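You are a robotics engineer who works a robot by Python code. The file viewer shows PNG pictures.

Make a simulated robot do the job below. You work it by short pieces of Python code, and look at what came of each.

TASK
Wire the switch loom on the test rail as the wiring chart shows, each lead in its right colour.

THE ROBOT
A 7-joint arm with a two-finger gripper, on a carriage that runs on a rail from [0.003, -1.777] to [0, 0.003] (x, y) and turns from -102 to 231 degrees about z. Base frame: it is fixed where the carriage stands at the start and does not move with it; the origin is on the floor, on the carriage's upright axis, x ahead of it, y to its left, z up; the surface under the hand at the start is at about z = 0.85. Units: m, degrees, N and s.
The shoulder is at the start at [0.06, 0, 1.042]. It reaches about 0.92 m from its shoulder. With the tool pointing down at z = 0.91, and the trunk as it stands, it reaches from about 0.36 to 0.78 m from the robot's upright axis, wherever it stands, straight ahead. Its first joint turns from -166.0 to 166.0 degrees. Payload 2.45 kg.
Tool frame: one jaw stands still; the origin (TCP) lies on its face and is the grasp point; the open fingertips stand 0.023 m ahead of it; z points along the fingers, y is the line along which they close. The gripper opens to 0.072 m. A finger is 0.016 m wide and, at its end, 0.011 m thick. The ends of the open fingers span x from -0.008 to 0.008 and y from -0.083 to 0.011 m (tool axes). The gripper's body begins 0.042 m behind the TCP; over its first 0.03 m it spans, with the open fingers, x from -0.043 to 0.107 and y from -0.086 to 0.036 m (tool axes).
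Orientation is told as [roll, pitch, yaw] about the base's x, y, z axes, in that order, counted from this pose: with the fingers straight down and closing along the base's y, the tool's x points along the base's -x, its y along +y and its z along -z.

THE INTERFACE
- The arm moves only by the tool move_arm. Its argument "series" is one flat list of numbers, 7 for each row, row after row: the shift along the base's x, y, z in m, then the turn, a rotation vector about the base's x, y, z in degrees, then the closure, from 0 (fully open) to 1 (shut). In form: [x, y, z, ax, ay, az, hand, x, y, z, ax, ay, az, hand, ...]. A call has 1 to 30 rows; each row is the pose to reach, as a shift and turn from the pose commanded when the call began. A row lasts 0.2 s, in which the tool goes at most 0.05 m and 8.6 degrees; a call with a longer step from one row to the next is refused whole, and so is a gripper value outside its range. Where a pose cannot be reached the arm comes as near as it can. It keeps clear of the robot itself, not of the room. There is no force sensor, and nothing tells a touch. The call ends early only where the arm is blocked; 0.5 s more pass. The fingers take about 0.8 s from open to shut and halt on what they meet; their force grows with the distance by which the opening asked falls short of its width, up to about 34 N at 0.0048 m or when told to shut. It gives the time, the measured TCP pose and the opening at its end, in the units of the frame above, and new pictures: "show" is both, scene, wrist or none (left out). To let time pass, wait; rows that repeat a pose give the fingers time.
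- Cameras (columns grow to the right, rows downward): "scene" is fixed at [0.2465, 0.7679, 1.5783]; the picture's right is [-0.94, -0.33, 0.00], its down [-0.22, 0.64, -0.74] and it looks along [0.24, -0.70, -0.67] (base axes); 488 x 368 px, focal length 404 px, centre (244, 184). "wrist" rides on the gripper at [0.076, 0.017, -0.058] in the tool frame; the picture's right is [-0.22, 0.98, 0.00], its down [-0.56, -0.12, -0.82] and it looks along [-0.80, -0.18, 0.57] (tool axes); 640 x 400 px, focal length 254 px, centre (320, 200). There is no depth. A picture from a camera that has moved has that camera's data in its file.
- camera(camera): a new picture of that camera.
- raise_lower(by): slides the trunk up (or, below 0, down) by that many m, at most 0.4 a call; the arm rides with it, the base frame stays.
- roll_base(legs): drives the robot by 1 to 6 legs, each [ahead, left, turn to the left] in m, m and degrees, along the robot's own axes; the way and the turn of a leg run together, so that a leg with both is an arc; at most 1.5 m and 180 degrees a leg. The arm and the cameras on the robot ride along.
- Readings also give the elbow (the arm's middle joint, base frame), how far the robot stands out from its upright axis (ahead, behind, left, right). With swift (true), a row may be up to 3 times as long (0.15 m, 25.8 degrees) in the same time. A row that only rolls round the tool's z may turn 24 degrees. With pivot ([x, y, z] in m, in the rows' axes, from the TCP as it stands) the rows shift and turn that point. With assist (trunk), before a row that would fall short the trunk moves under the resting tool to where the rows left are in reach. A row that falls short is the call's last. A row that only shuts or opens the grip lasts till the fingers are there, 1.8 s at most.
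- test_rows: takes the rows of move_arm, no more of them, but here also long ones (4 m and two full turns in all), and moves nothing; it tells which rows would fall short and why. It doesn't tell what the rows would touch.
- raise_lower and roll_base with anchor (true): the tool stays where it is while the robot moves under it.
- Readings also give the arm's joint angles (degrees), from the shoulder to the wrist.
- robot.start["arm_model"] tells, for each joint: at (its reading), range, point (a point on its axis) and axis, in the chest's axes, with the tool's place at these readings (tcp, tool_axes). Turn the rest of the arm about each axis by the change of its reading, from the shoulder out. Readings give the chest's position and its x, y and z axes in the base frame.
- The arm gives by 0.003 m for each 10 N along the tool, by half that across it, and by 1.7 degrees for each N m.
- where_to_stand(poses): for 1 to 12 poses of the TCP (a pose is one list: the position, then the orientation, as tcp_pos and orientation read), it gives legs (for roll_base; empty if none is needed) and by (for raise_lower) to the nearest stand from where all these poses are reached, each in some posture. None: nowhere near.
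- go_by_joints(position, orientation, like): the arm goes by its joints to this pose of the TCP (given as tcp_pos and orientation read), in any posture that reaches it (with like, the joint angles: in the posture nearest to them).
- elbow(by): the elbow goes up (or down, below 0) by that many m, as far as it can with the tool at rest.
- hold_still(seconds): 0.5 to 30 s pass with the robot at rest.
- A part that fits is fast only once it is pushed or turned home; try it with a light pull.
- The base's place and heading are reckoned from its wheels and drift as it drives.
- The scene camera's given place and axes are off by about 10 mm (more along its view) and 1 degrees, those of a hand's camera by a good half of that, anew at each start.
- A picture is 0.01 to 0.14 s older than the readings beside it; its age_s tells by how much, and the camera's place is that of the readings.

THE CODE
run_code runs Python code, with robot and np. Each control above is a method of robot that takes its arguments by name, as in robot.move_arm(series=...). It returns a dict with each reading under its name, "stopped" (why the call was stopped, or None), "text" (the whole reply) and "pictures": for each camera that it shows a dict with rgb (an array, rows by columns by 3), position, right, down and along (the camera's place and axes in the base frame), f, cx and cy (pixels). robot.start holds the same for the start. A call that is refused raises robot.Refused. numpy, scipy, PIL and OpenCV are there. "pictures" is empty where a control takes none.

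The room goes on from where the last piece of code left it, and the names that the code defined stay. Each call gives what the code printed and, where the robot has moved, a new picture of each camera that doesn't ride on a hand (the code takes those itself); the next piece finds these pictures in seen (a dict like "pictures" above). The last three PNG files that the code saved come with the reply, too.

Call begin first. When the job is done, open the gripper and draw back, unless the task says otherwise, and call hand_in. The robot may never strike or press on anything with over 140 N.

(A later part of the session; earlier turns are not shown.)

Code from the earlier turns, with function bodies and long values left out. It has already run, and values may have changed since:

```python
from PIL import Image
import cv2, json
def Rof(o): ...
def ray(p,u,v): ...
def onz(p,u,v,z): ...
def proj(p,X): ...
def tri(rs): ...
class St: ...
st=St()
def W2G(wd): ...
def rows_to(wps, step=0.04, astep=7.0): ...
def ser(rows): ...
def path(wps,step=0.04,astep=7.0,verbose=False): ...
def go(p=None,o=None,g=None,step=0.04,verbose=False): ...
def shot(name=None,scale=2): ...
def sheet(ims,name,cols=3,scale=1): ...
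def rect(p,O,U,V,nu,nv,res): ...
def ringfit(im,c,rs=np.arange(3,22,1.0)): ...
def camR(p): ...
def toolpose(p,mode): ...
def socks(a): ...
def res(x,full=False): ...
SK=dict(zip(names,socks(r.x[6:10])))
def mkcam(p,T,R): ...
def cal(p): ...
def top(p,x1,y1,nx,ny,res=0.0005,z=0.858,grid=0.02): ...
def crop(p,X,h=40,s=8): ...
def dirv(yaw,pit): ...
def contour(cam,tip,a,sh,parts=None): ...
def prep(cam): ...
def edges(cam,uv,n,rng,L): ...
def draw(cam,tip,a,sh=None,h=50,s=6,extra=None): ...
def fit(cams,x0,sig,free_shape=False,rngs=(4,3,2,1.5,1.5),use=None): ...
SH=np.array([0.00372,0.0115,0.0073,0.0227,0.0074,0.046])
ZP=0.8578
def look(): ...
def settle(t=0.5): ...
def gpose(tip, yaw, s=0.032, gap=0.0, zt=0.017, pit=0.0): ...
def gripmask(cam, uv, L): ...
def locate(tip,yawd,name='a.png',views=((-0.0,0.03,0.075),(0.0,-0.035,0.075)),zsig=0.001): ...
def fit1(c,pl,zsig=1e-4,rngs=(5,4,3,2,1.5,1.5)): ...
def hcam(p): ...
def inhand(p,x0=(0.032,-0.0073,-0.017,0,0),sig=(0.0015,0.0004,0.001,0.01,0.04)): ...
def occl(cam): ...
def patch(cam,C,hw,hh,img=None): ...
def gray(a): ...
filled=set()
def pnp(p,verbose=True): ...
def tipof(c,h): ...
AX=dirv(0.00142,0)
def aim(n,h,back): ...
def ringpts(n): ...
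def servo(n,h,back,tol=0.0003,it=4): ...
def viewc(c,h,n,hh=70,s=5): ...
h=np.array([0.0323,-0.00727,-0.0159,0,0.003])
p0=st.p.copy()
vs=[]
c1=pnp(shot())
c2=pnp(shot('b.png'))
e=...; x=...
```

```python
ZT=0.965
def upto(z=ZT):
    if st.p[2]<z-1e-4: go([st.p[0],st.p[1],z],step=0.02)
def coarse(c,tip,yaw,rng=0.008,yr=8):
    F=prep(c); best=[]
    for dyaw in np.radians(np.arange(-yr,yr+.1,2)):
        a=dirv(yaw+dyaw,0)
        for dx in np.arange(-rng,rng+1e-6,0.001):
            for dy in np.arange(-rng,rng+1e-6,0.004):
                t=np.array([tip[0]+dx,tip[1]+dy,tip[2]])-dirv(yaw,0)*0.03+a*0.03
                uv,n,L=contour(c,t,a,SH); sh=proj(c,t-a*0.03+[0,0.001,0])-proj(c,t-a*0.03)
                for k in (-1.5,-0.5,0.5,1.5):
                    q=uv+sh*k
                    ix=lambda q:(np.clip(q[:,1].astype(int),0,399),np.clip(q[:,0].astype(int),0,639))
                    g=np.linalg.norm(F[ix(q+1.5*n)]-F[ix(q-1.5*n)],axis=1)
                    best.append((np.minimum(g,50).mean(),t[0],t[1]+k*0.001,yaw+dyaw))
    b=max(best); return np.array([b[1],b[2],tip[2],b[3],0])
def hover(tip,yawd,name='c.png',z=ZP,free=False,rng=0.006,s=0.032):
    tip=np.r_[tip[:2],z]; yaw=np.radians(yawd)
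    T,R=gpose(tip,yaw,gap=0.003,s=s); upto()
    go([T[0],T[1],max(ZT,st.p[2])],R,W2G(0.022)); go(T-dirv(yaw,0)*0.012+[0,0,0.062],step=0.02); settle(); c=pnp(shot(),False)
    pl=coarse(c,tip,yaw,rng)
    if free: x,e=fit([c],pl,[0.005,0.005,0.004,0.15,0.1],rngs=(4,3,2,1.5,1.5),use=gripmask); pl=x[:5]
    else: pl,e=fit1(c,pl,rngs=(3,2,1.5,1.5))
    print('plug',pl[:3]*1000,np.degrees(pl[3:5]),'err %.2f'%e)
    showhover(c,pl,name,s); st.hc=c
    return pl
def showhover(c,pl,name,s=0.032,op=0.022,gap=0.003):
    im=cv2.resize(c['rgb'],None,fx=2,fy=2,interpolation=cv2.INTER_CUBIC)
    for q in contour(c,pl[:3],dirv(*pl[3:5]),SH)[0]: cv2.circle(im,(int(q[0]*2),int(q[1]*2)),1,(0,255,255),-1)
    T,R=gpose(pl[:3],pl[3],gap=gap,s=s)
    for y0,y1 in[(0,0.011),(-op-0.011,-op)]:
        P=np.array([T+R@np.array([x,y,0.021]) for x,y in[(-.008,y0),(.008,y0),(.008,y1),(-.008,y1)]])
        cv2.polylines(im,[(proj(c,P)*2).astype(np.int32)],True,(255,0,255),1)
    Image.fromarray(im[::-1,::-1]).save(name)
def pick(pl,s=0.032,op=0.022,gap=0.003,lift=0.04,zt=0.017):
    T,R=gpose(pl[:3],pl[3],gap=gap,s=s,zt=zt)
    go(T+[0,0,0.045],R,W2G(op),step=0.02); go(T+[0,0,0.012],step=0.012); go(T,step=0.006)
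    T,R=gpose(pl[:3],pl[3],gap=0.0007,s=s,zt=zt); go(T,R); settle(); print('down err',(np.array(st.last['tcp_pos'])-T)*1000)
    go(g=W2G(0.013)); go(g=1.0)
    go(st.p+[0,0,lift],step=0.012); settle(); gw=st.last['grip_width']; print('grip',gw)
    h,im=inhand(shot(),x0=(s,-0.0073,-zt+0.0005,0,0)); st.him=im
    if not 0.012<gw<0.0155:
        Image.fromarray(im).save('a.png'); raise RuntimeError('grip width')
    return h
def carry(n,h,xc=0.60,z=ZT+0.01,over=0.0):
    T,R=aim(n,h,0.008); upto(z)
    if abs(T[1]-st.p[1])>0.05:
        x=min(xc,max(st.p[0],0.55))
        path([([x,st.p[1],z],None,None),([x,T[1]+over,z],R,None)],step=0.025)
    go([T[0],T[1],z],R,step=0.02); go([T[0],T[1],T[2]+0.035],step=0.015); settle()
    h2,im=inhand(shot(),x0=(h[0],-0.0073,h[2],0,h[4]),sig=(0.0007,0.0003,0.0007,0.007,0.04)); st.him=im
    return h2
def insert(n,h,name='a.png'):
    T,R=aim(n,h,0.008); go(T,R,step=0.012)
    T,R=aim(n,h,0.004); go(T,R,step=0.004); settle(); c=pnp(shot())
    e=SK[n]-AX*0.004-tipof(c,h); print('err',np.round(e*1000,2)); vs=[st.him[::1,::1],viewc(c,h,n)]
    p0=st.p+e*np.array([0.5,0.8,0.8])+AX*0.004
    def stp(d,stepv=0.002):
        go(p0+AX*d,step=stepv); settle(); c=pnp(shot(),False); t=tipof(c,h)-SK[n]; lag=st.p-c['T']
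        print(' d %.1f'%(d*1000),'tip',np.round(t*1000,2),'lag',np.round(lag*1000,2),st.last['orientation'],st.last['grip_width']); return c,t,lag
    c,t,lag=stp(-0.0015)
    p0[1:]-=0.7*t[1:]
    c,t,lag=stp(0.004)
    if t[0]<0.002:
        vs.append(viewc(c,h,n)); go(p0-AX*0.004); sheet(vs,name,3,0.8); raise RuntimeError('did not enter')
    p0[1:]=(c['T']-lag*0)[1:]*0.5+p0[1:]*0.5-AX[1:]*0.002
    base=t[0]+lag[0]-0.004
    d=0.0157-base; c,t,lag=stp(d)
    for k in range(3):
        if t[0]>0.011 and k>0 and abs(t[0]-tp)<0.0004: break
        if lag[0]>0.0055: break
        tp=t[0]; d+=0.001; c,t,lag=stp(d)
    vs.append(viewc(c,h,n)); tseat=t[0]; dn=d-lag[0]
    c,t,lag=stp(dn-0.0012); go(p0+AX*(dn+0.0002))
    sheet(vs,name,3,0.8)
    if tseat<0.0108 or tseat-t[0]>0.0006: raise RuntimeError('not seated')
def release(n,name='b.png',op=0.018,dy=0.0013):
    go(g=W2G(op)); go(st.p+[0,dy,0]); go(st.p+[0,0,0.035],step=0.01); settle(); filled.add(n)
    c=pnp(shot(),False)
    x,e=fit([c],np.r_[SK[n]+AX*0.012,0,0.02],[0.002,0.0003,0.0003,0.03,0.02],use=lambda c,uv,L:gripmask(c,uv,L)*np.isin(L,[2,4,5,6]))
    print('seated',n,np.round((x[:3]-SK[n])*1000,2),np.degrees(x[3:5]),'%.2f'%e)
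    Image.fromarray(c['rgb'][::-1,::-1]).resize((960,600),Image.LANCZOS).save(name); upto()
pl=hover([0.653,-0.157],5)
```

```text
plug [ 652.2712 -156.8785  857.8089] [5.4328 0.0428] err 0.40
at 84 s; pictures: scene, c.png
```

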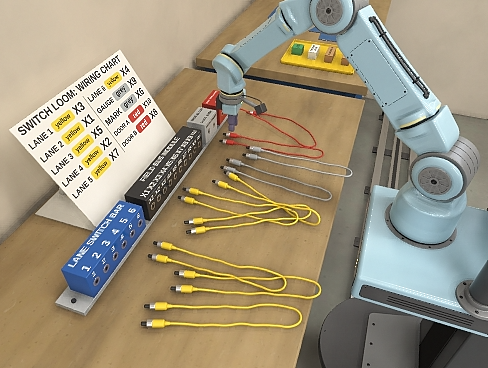

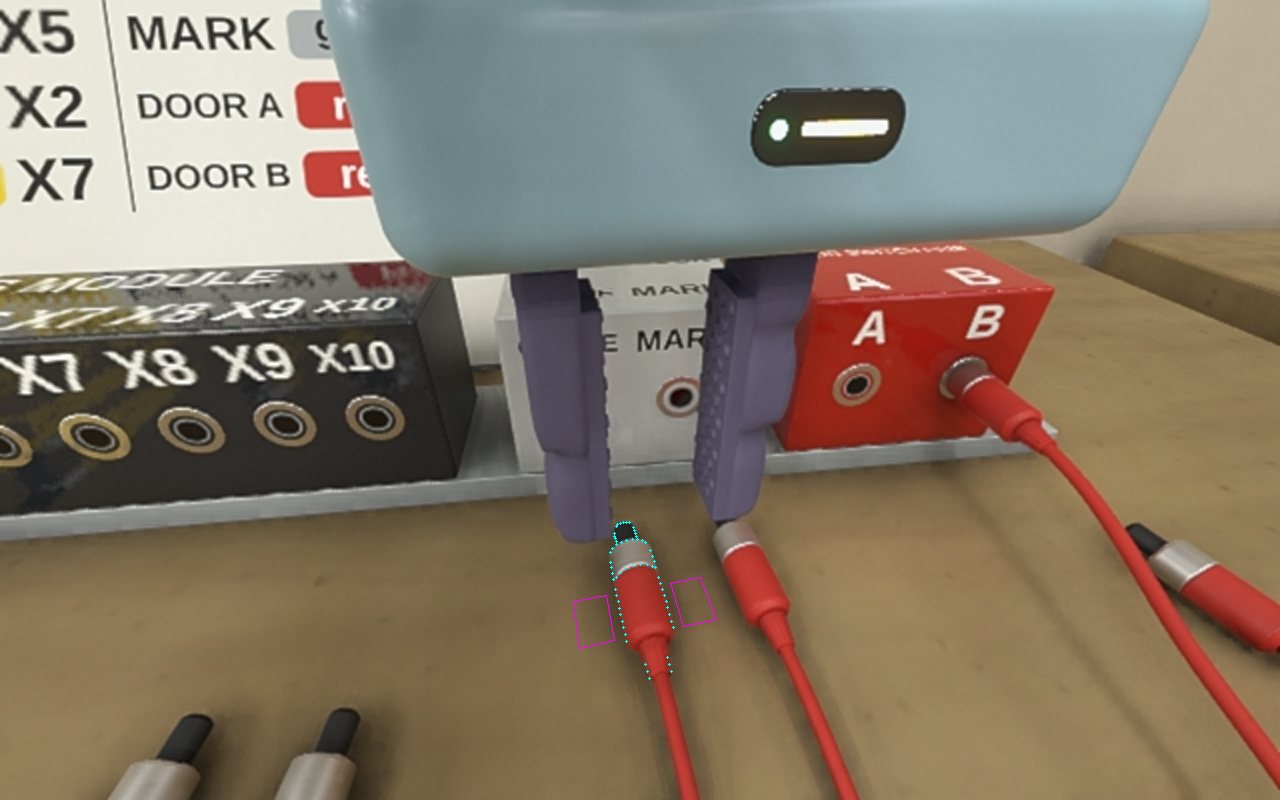

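```python
h=pick(pl); h=carry('A',h); insert('A',h); release('A')
pl=hover([0.586,0.217],32)
```

```text
down err [ 0.3614  1.745  -0.9089]
grip 0.0131
in hand [ 31.2329  -7.3909 -16.075 ] [-0.289   0.0164] err 0.55
in hand [ 30.9707  -7.7128 -15.2138] [-0.6329  1.6398] err 0.51
pnp n=4 rms 0.16 shift [-0.16  0.36  0.75] | err [-0.84 -1.09 -1.03]
 d -1.5 tip [-1.3  -0.69 -0.02] lag [-0.58 -0.27 -0.67] [0.1, 1.5, 0.5] 0.0131
 d 4.0 tip [4.46 0.13 0.22] lag [-0.88 -0.52 -1.02] [-0.1, 1.6, 0.8] 0.0131
 d 16.1 tip [11.33 -0.23  0.22] lag [ 4.24  0.   -0.7 ] [0.0, 1.9, 0.4] 0.0131
 d 17.1 tip [11.48 -0.23  0.17] lag [ 5.07  0.03 -0.7 ] [0.1, 2.0, 0.4] 0.0131
 d 10.8 tip [11.37 -0.23  0.38] lag [-0.89  0.07 -0.56] [-0.2, 1.5, 0.7] 0.0131
seated A [11.79 -0.14  0.12] [0.0888 0.5458] 0.60
plug [584.3057 217.0778 857.8181] [32.5578 -0.0377] err 0.64
at 113 s; pictures: scene, a.png, b.png, c.png
```

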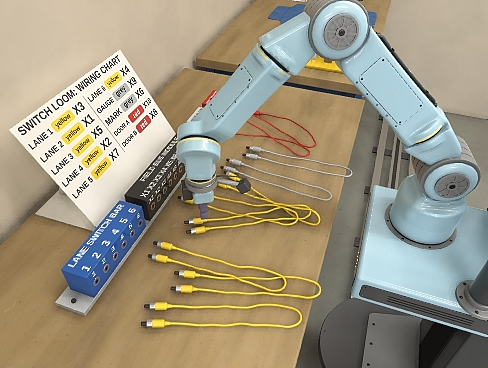

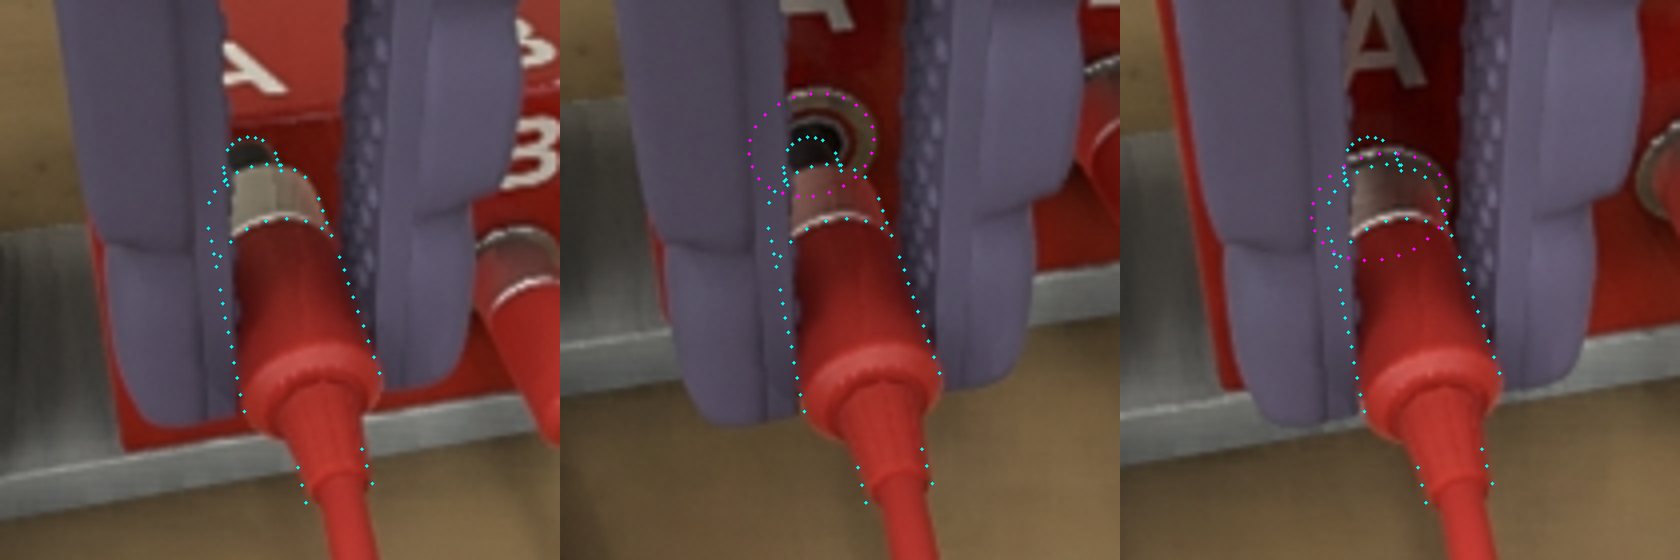

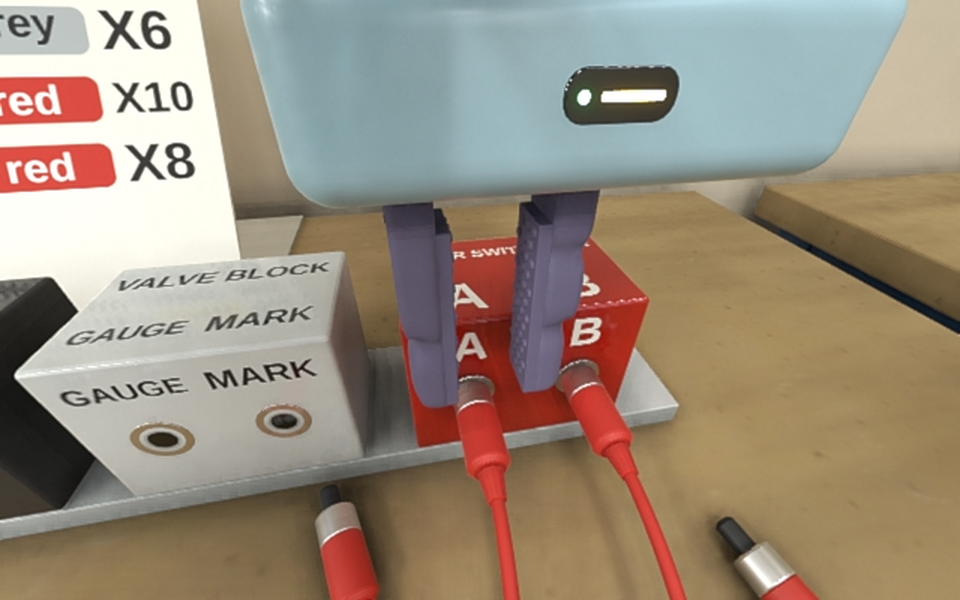

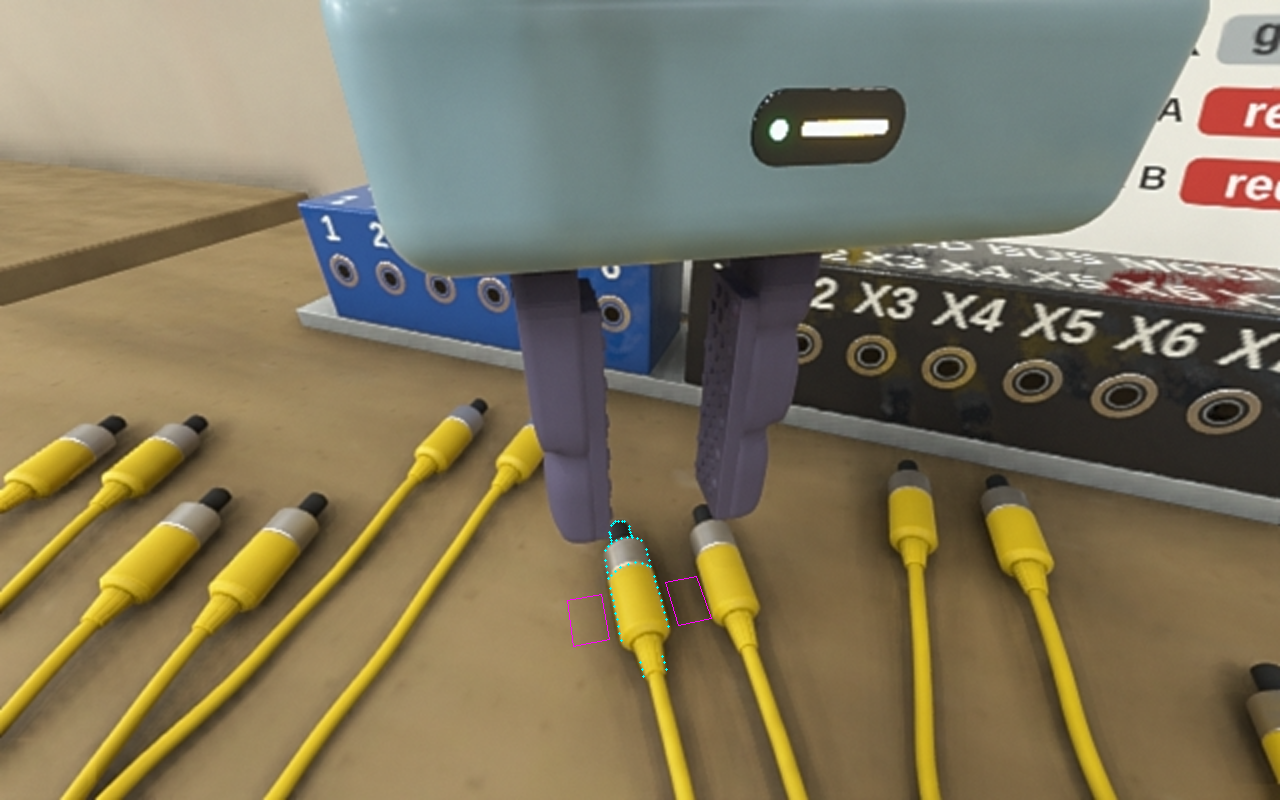

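```python
plY4a=pl
pl=hover([0.603,0.191],32)
```

```text
plug [603.0375 190.2956 857.822 ] [28.2387 -0.0058] err 0.52
at 116 s; pictures: scene, c.png
```

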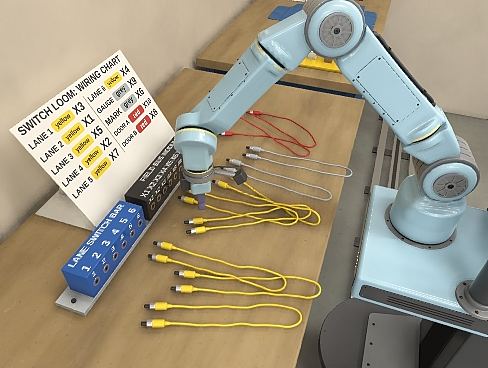

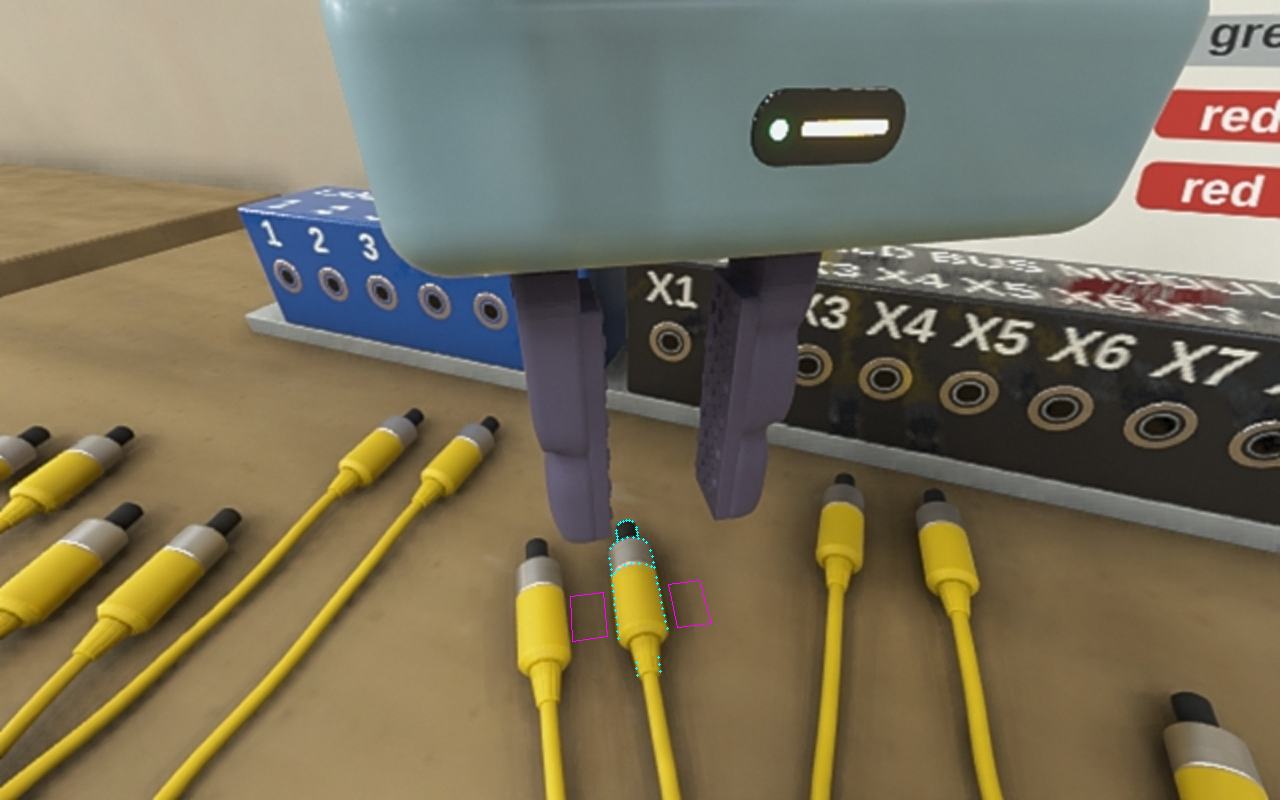

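```python
plY4b=pl
upto(1.0); go([0.40,0.07,1.03],[0,35,0],0.0); settle(); c1=look()
go([0.36,0.15,1.0],[0,35,0],0.0); settle(); c2=look()
go([0.36,0.36,1.03],[0,35,0],0.0); settle(); c3=look()
for c,n in ((c1,'a.png'),(c2,'b.png'),(c3,'c.png')): Image.fromarray(c['rgb'][::-1,::-1]).resize((1280,800),Image.LANCZOS).save(n)
```

```text
at 123 s; pictures: scene, a.png, b.png, c.png
```

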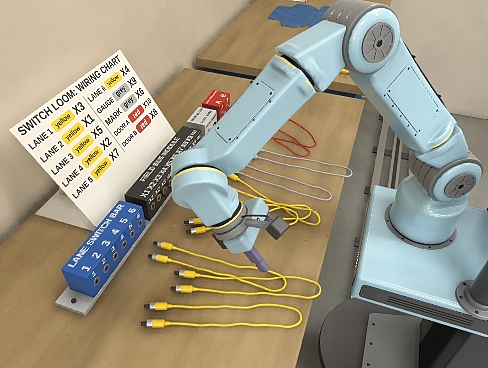

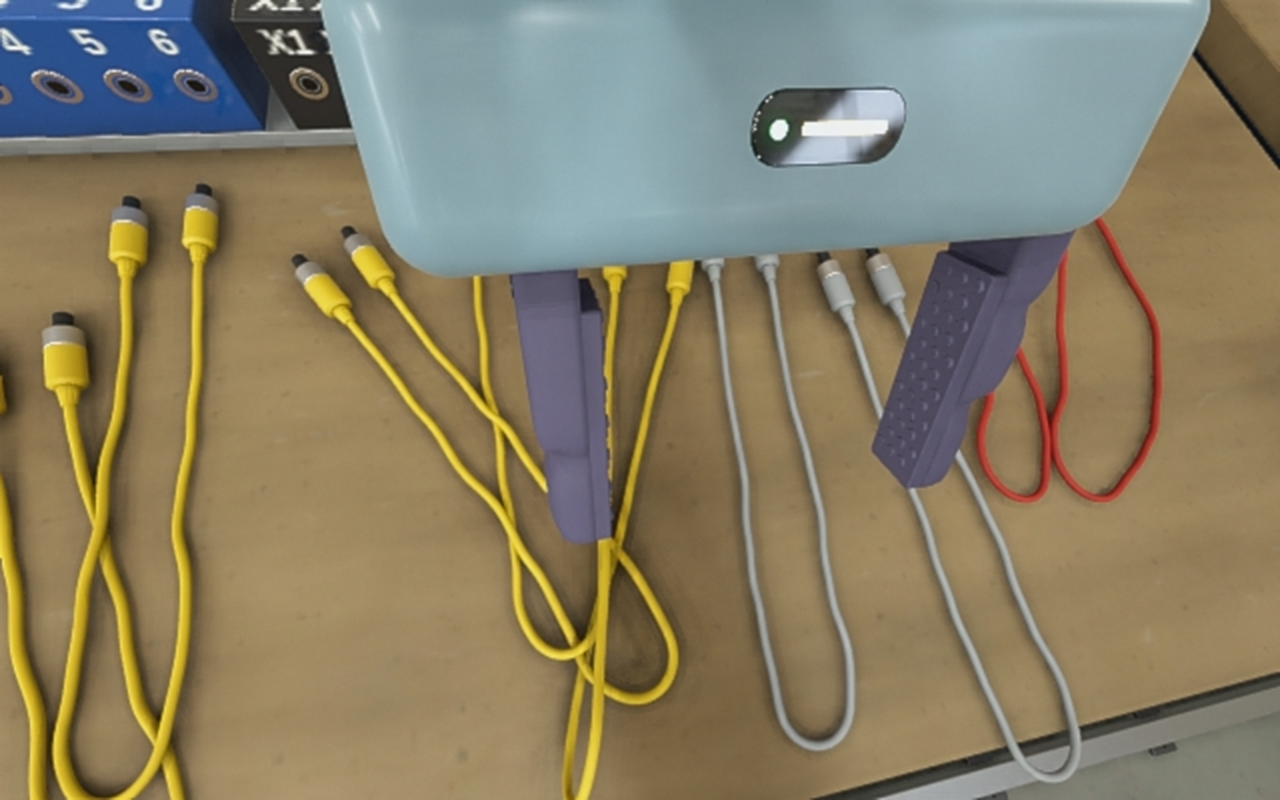

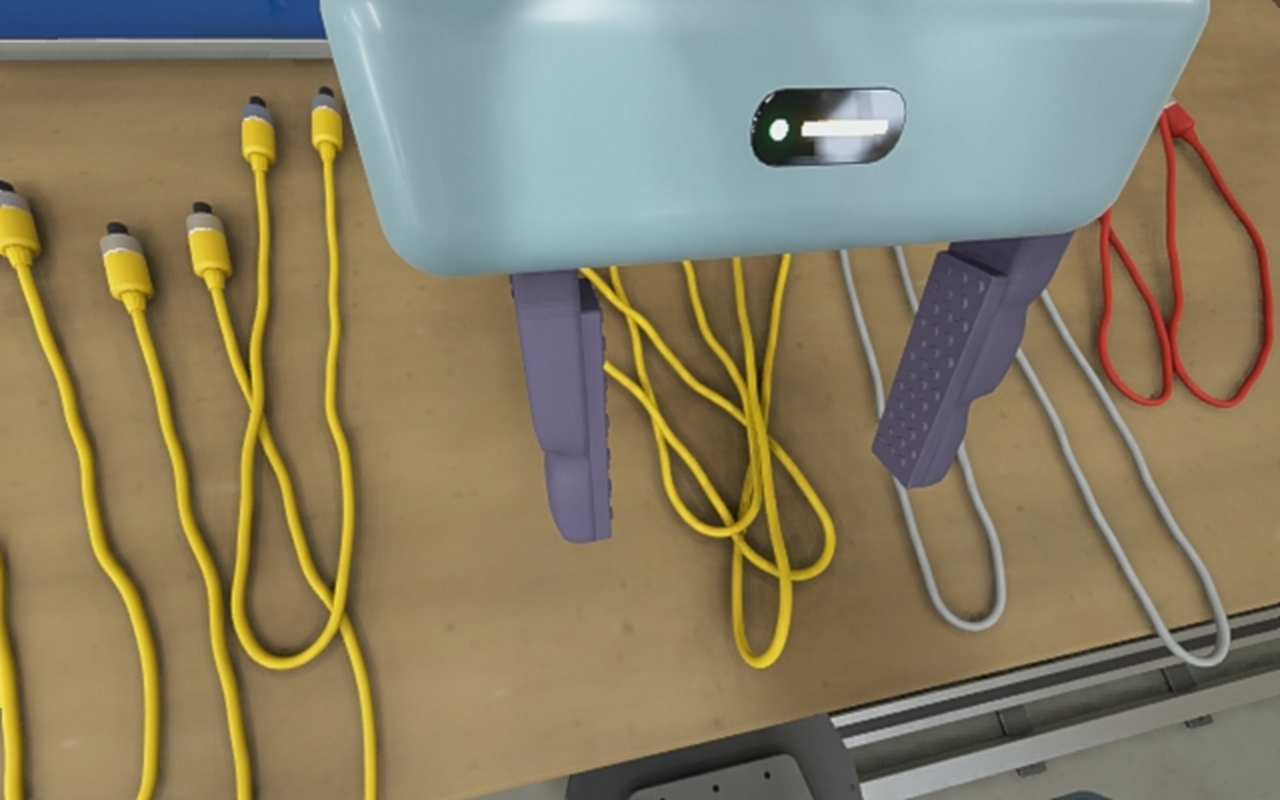

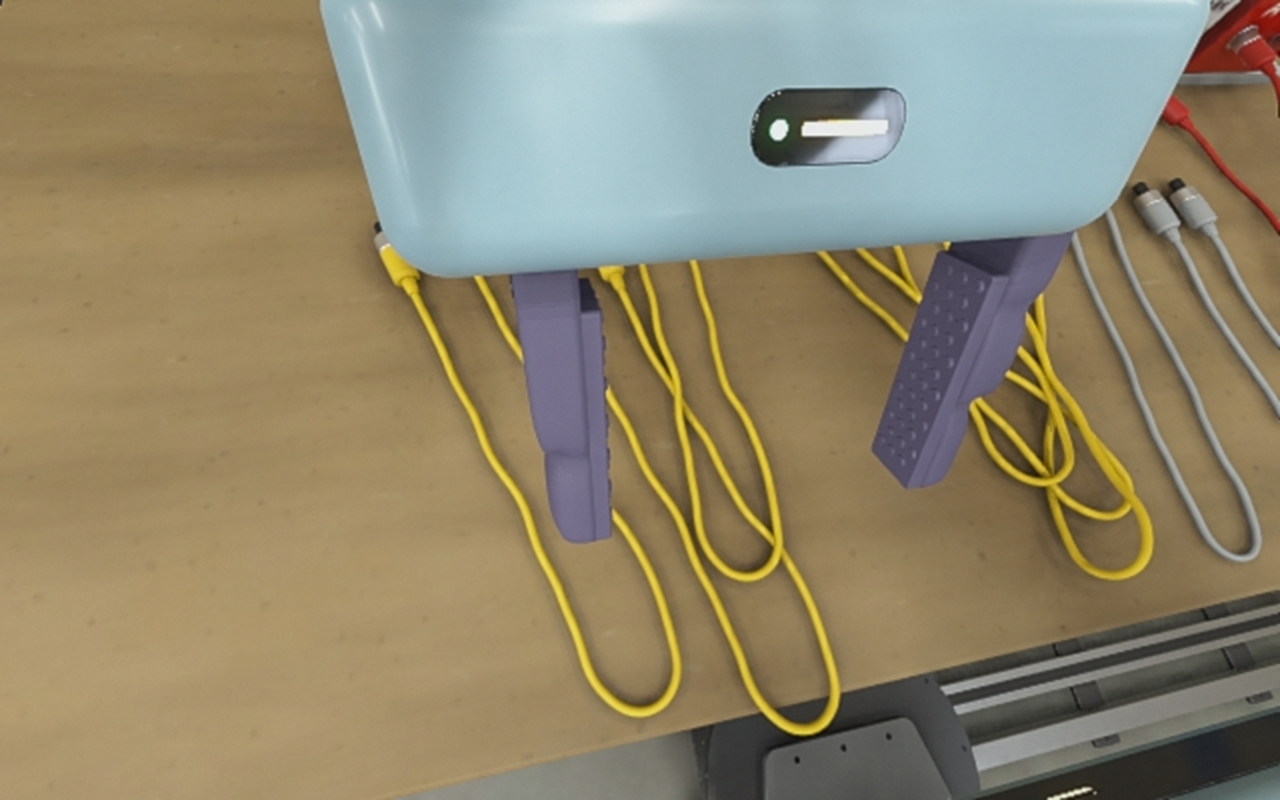

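```python
go([0.50,0.2,1.0],[0,0,15])
pl=hover(plY4b[:2],28.2,rng=0.002)
h=pick(pl,gap=0.0025); h=carry('X2',h); insert('X2',h); release('X2')
pl=hover(plY4a[:2],32)
```

```text
plug [603.0149 190.2771 857.8242] [28.3395 -0.0202] err 0.49
down err [ 0.2424  0.396  -0.8242]
grip 0.0136
in hand [ 32.5026  -7.4609 -16.5707] [0.0488 0.8736] err 0.90
in hand [ 32.4193  -7.5323 -15.9001] [-0.0009  2.2672] err 0.49
pnp n=14 rms 0.15 shift [-0.63 -0.89 -0.37] | err [-0.66 -0.88  0.2 ]
 d -1.5 tip [-1.12 -0.64 -0.21] lag [-0.66 -0.15  0.48] [-0.2, 2.1, -0.1] 0.0136
 d 4.0 tip [ 3.5  -0.2  -0.13] lag [ 0.16 -0.22  0.49] [-0.3, 2.2, -0.2] 0.0136
 d 16.0 tip [11.88 -0.19 -0.13] lag [ 3.68 -0.21  0.02] [-0.3, 2.7, -0.3] 0.0136
 d 17.0 tip [11.88 -0.21 -0.15] lag [ 4.61 -0.24 -0.05] [-0.3, 2.7, -0.4] 0.0136
 d 11.2 tip [11.88 -0.17 -0.08] lag [-0.96 -0.04  0.21] [-0.1, 2.2, -0.1] 0.0136
seated X2 [12.14 -0.03  0.27] [-0.2229 -0.9989] 0.51
plug [580.4095 228.4833 857.7994] [34.1555 -0.007 ] err 0.39
at 155 s; pictures: scene, a.png, b.png, c.png
```

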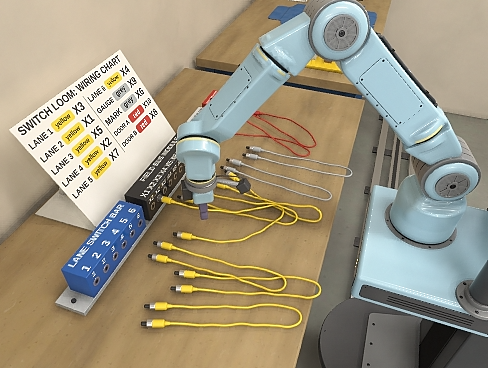

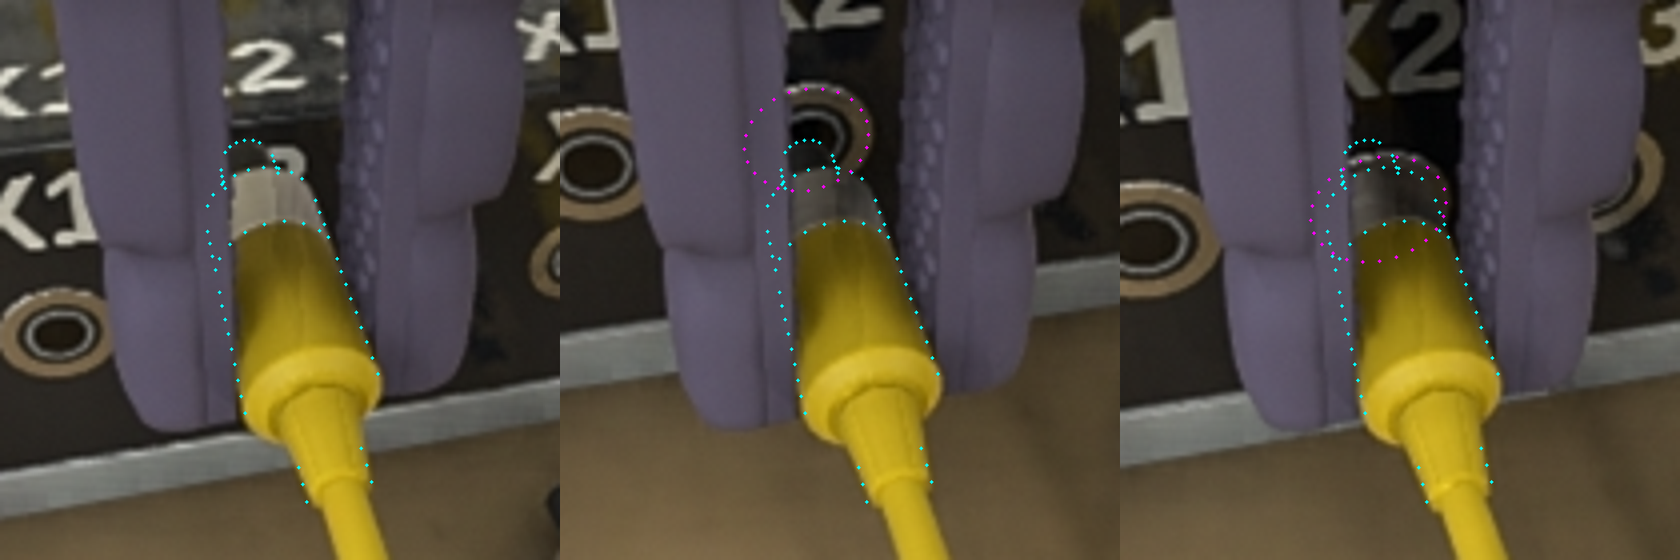

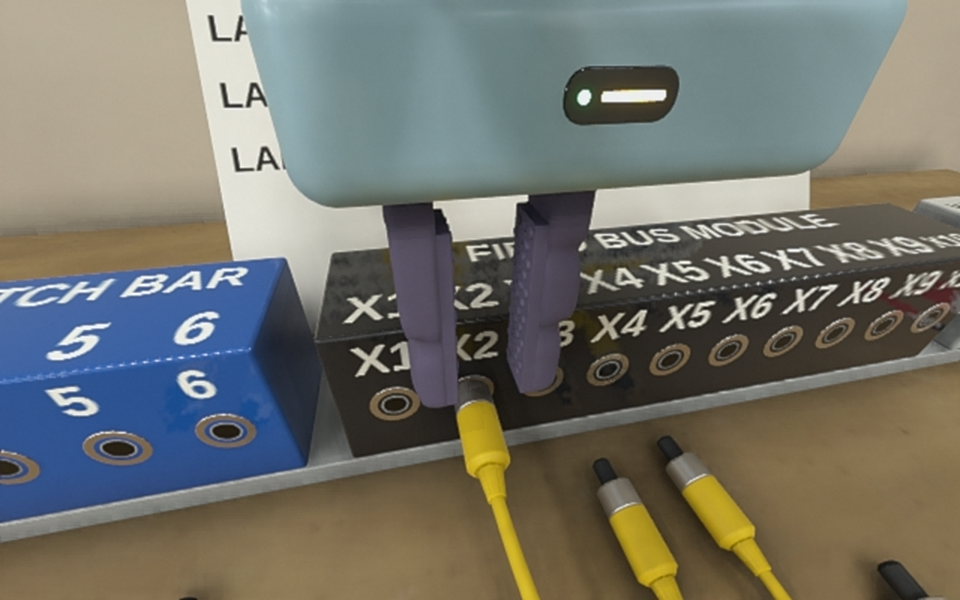

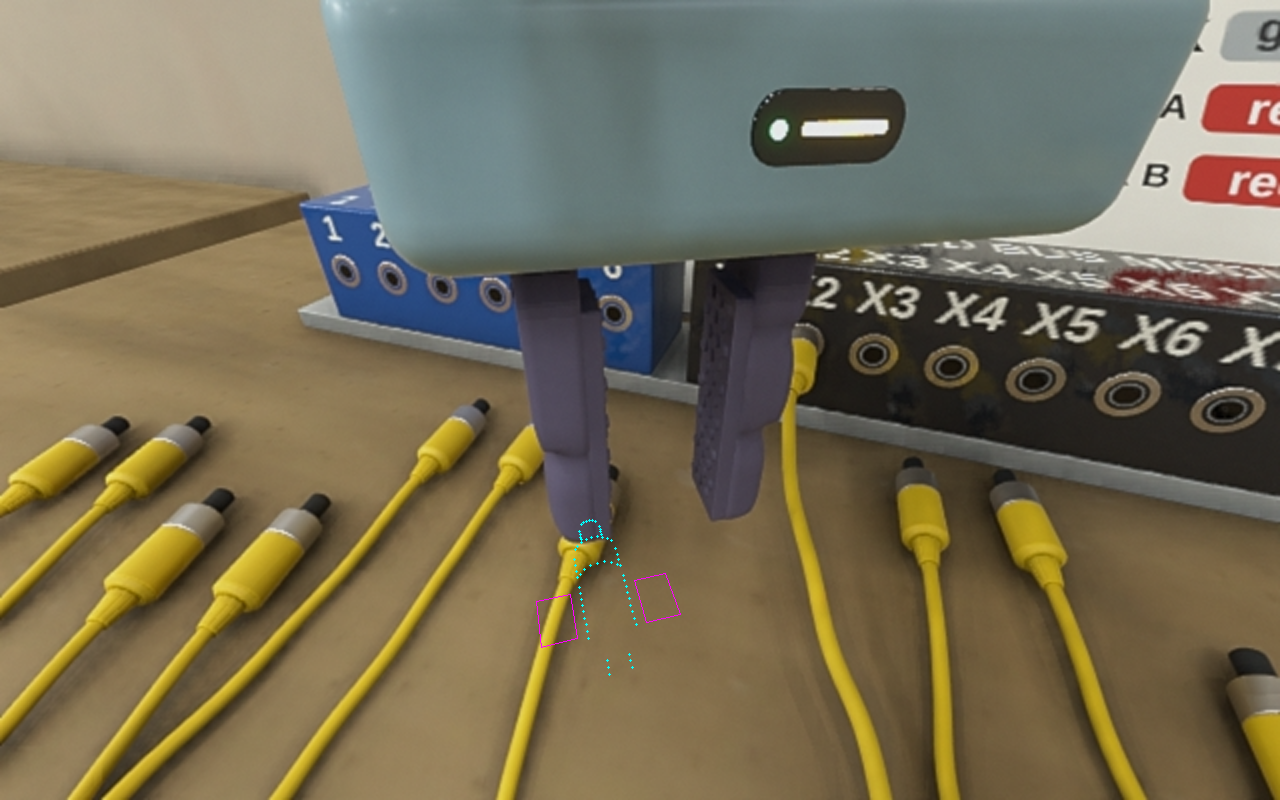

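```python
def survey(ys=(0.36,0.2,0.04),y1=0.52,ny=0.72,name='m.png',x=0.47,z=1.03,pit=22,res=0.0005):
    upto(0.99); cs=[]
    ys=sorted(ys,key=lambda y:abs(y-st.p[1])) if False else (list(ys) if abs(ys[0]-st.p[1])<abs(ys[-1]-st.p[1]) else list(ys)[::-1])
    for y in ys:
        go([x,y,z],[0,pit,0],1.0); settle(); cs.append(look())
    nx=0.36; acc=None
    for c in cs:
        im=top(c,0.70,y1,nx,ny,res,grid=0).astype(float)
        m=np.zeros((400,640),np.uint8); 
        poly=(np.array([640,400])-np.array([[315,0],[380,250],[425,285],[505,280],[540,548],[690,540],[730,255],[1095,238],[1130,195],[1218,0]])/2).astype(np.int32)
        cv2.fillPoly(m,[poly],1); fr=((1-m)*255).astype(np.uint8); fr[:2]=0;fr[-2:]=0;fr[:,:2]=0;fr[:,-2:]=0
        w=top(dict(c,rgb=fr),0.70,y1,nx,ny,res,grid=0)>200
        yy=y1-np.arange(im.shape[1])*res; sc=w*(1-np.abs(yy-c['position'][1]))[None]
        if acc is None: acc=im*w[...,None];best=sc
        else: k=sc>best; acc[k]=im[k]; best=np.maximum(best,sc)
    im=acc.astype(np.uint8); g=0.02
    for xx in np.arange(0.36,0.701,g):
        v=int(round((0.70-xx)/res)); cv2.putText(im,'%d'%round(xx*1000),(2,v+4),0,0.38,(255,255,255),1,cv2.LINE_AA)
        for y in np.arange(np.ceil((y1-ny)/g),np.floor(y1/g+1e-6)+1)*g: cv2.circle(im,(int(round((y1-y)/res)),v),1,(0,255,255),-1)
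    for y in np.arange(np.ceil((y1-ny)/g),np.floor(y1/g+1e-6)+1)*g: cv2.putText(im,'%d'%round(y*1000),(int(round((y1-y)/res))-12,14),0,0.38,(255,255,255),1,cv2.LINE_AA)
    Image.fromarray(im).save(name); st.cs=cs
survey()
```

```text
at 161 s; pictures: scene, m.png
```

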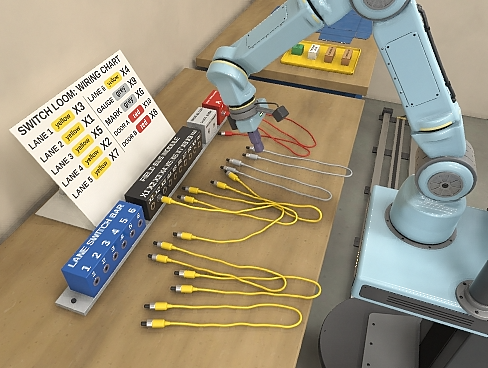

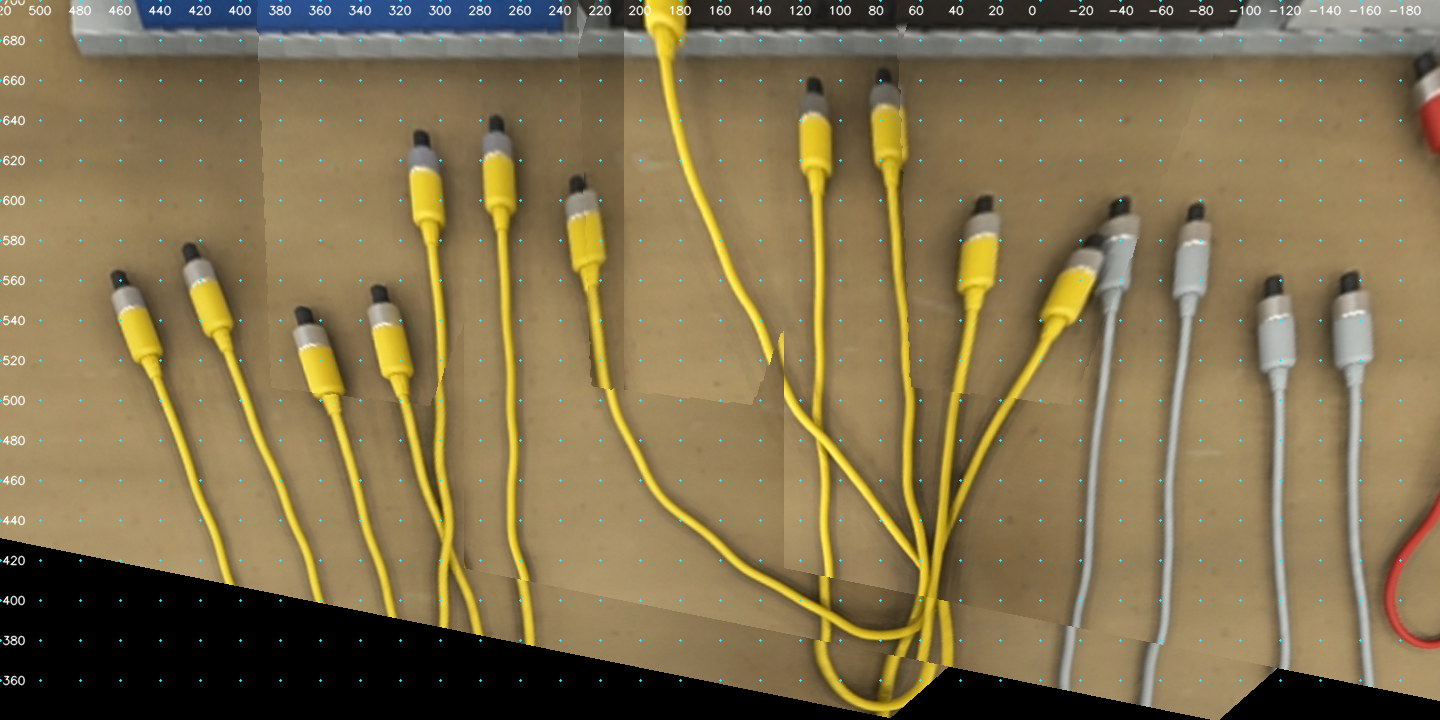

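```python
for y in [0.435,0.401,0.367]:
  for pit in [0,-8,-15]:
    for z in [0.912,0.97]:
        r=robot.test_rows(series=ser([(np.array([0.55,y,z]),Rof([0,pit,0]),1.0),(np.array([0.665,y,z]),Rof([0,pit,0]),1.0)]))
        print(y,pit,z,r['text'][:230].replace('\n',' '))
```

```text
0.435 0 0.912 would fall short: row 2 (row 2: the arm is stretched; short by 0.017 m and 0.0 degrees; no clear posture reaches the last pose from here; it does with the tool turned by [21.0, -21.0, 0.0] degrees about the base axes; with assist 
0.435 0 0.97 would fall short: row 2 (row 2: the arm is stretched; short by 0.024 m and 0.0 degrees; no clear posture reaches the last pose from here; it does with the tool turned by [21.0, -21.0, 0.0] degrees about the base axes; with assist 
0.435 -8 0.912 every row is in reach
0.435 -8 0.97 every row is in reach
0.435 -15 0.912 every row is in reach
0.435 -15 0.97 every row is in reach
0.401 0 0.912 every row is in reach
0.401 0 0.97 every row is in reach
0.401 -8 0.912 every row is in reach
0.401 -8 0.97 every row is in reach
0.401 -15 0.912 every row is in reach
0.401 -15 0.97 every row is in reach
0.367 0 0.912 every row is in reach
0.367 0 0.97 every row is in reach
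0.367 -8 0.912 every row is in reach
0.367 -8 0.97 every row is in reach
0.367 -15 0.912 every row is in reach
0.367 -15 0.97 every row is in reach
at 161 s; pictures: scene
```

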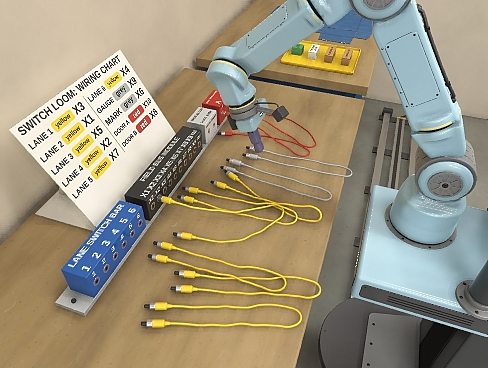

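```python
def pick(pl,s=0.032,op=0.022,gap=0.003,lift=0.04,pit=0.0):
    pr=np.radians(pit); zt=0.023-(0.006-0.008*abs(np.sin(pr)))/np.cos(pr)
    T,R=gpose(pl[:3],pl[3],gap=gap,s=s,zt=zt,pit=pit)
    go(T+[0,0,0.05],R,W2G(op),step=0.02); go(T+[0,0,0.012],step=0.012); go(T,step=0.006)
    T,R=gpose(pl[:3],pl[3],gap=0.0007,s=s,zt=zt,pit=pit); go(T,R); settle(); print('down err',(np.array(st.last['tcp_pos'])-T)*1000)
    go(g=W2G(0.013)); go(g=1.0)
    go(st.p+[0,0,lift],step=0.012); settle(); gw=st.last['grip_width']; print('grip',gw)
    h,im=inhand(shot(),x0=(s*np.cos(pr),-0.0073,-zt+0.0005+s*np.sin(pr),0,pr)); st.him=im
    if not 0.012<gw<0.0155:
        Image.fromarray(im).save('a.png'); raise RuntimeError('grip width')
    return h
pl=hover([0.577,0.425],17)
```

```text
plug [577.0966 426.3063 857.8175] [20.5076 -0.035 ] err 0.48
at 166 s; pictures: scene, c.png
```

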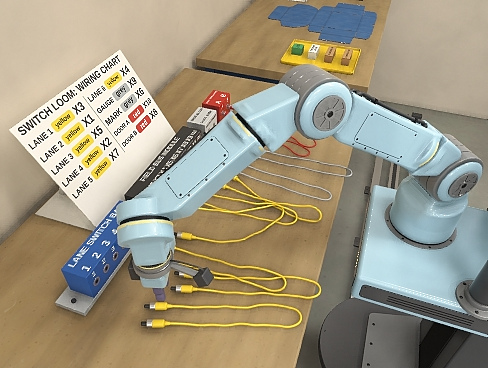

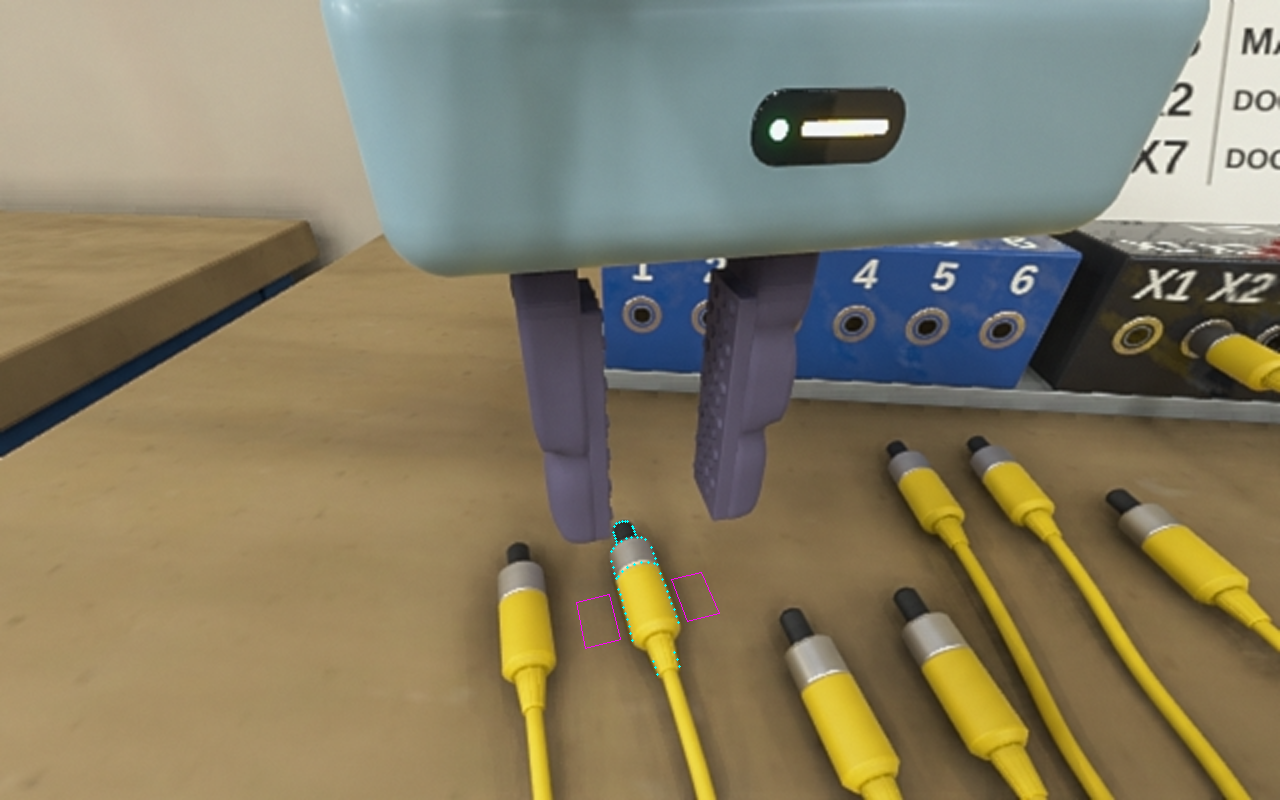

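```python
h=pick(pl,pit=-13); h=carry('L1',h,z=0.96); insert('L1',h); release('L1') 
```

```text
down err [1.0858 0.2968 0.5724]
grip 0.0131
in hand [ 30.3561  -8.1328 -25.2348] [ -0.8901 -13.9022] err 0.97
in hand [ 30.3514  -8.0696 -25.0083] [ -0.8128 -13.7323] err 0.95
pnp n=8 rms 0.19 shift [-0.02 -0.68  0.88] | err [-0.55 -0.34 -0.37]
 d -1.5 tip [-0.96  0.08  0.04] lag [-0.77 -0.13 -0.35] [0.0, -13.7, 1.1] 0.0131
 d 4.0 tip [ 3.35 -0.8  -0.45] lag [0.32 0.39 0.03] [-0.1, -13.6, 0.8] 0.0131
 d 16.0 tip [11.75 -0.76 -0.6 ] lag [ 3.76 -0.04 -0.13] [-0.3, -13.1, 0.4] 0.0137
 d 17.0 tip [11.73 -0.75 -0.61] lag [ 4.75 -0.06 -0.17] [-0.3, -13.0, 0.4] 0.0137
 d 11.1 tip [11.51 -0.63 -0.35] lag [-0.67  0.19  0.06] [-0.1, -13.7, 0.9] 0.0131
seated L1 [11.14  0.05  0.3 ] [ 0.6963 -1.6477] 0.53
at 192 s; pictures: scene, a.png, b.png
```

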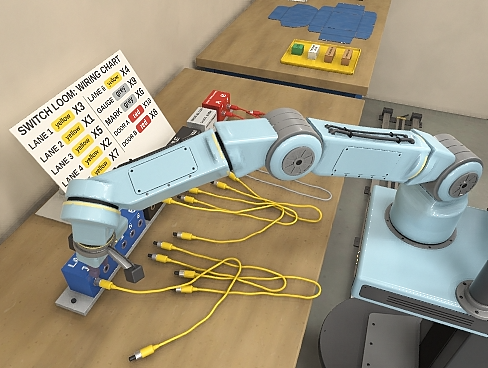

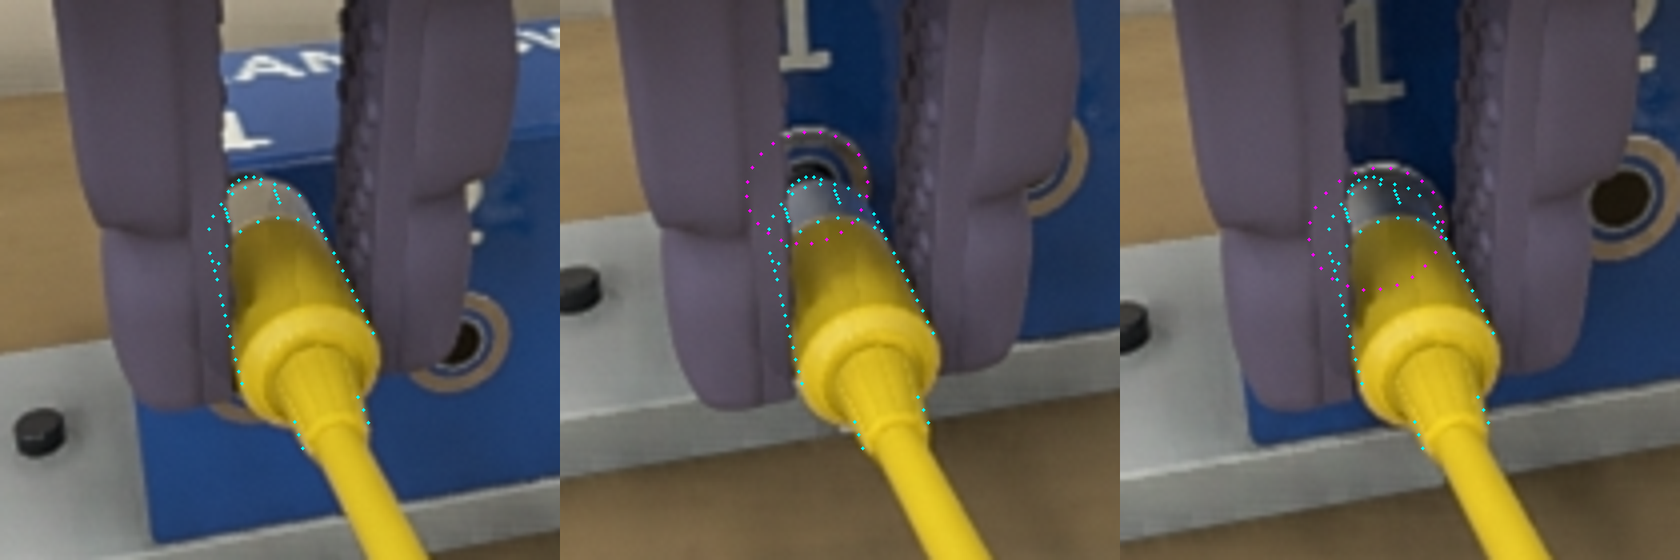

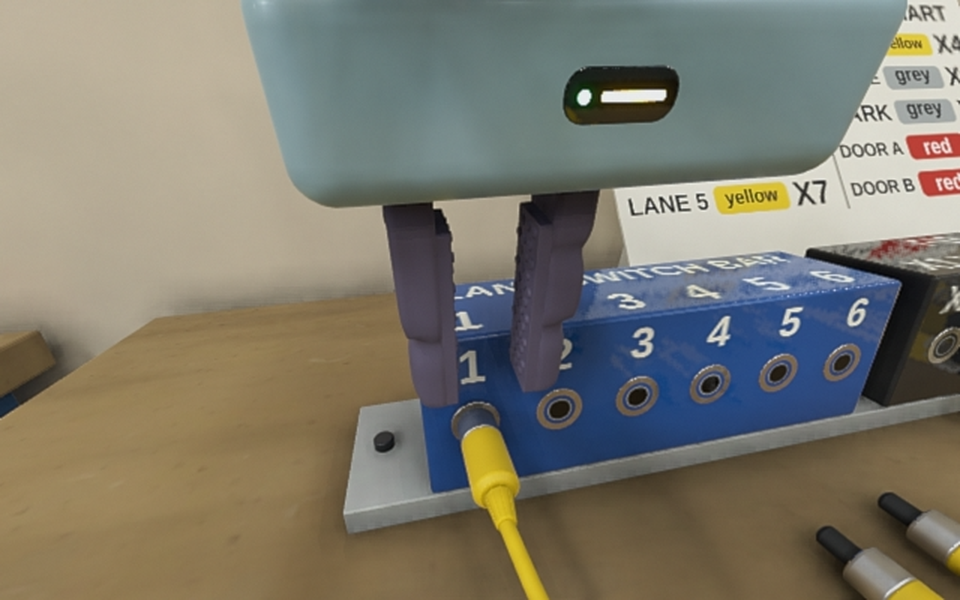

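```python
go([0.55,0.42,0.99])
survey(ys=(0.46,0.3,0.14),y1=0.60,ny=0.66)
sheet([c['rgb'][::-1,::-1] for c in st.cs[:2]],'a.png',2,1.4)
```

```text
at 199 s; pictures: scene, m.png, a.png
```

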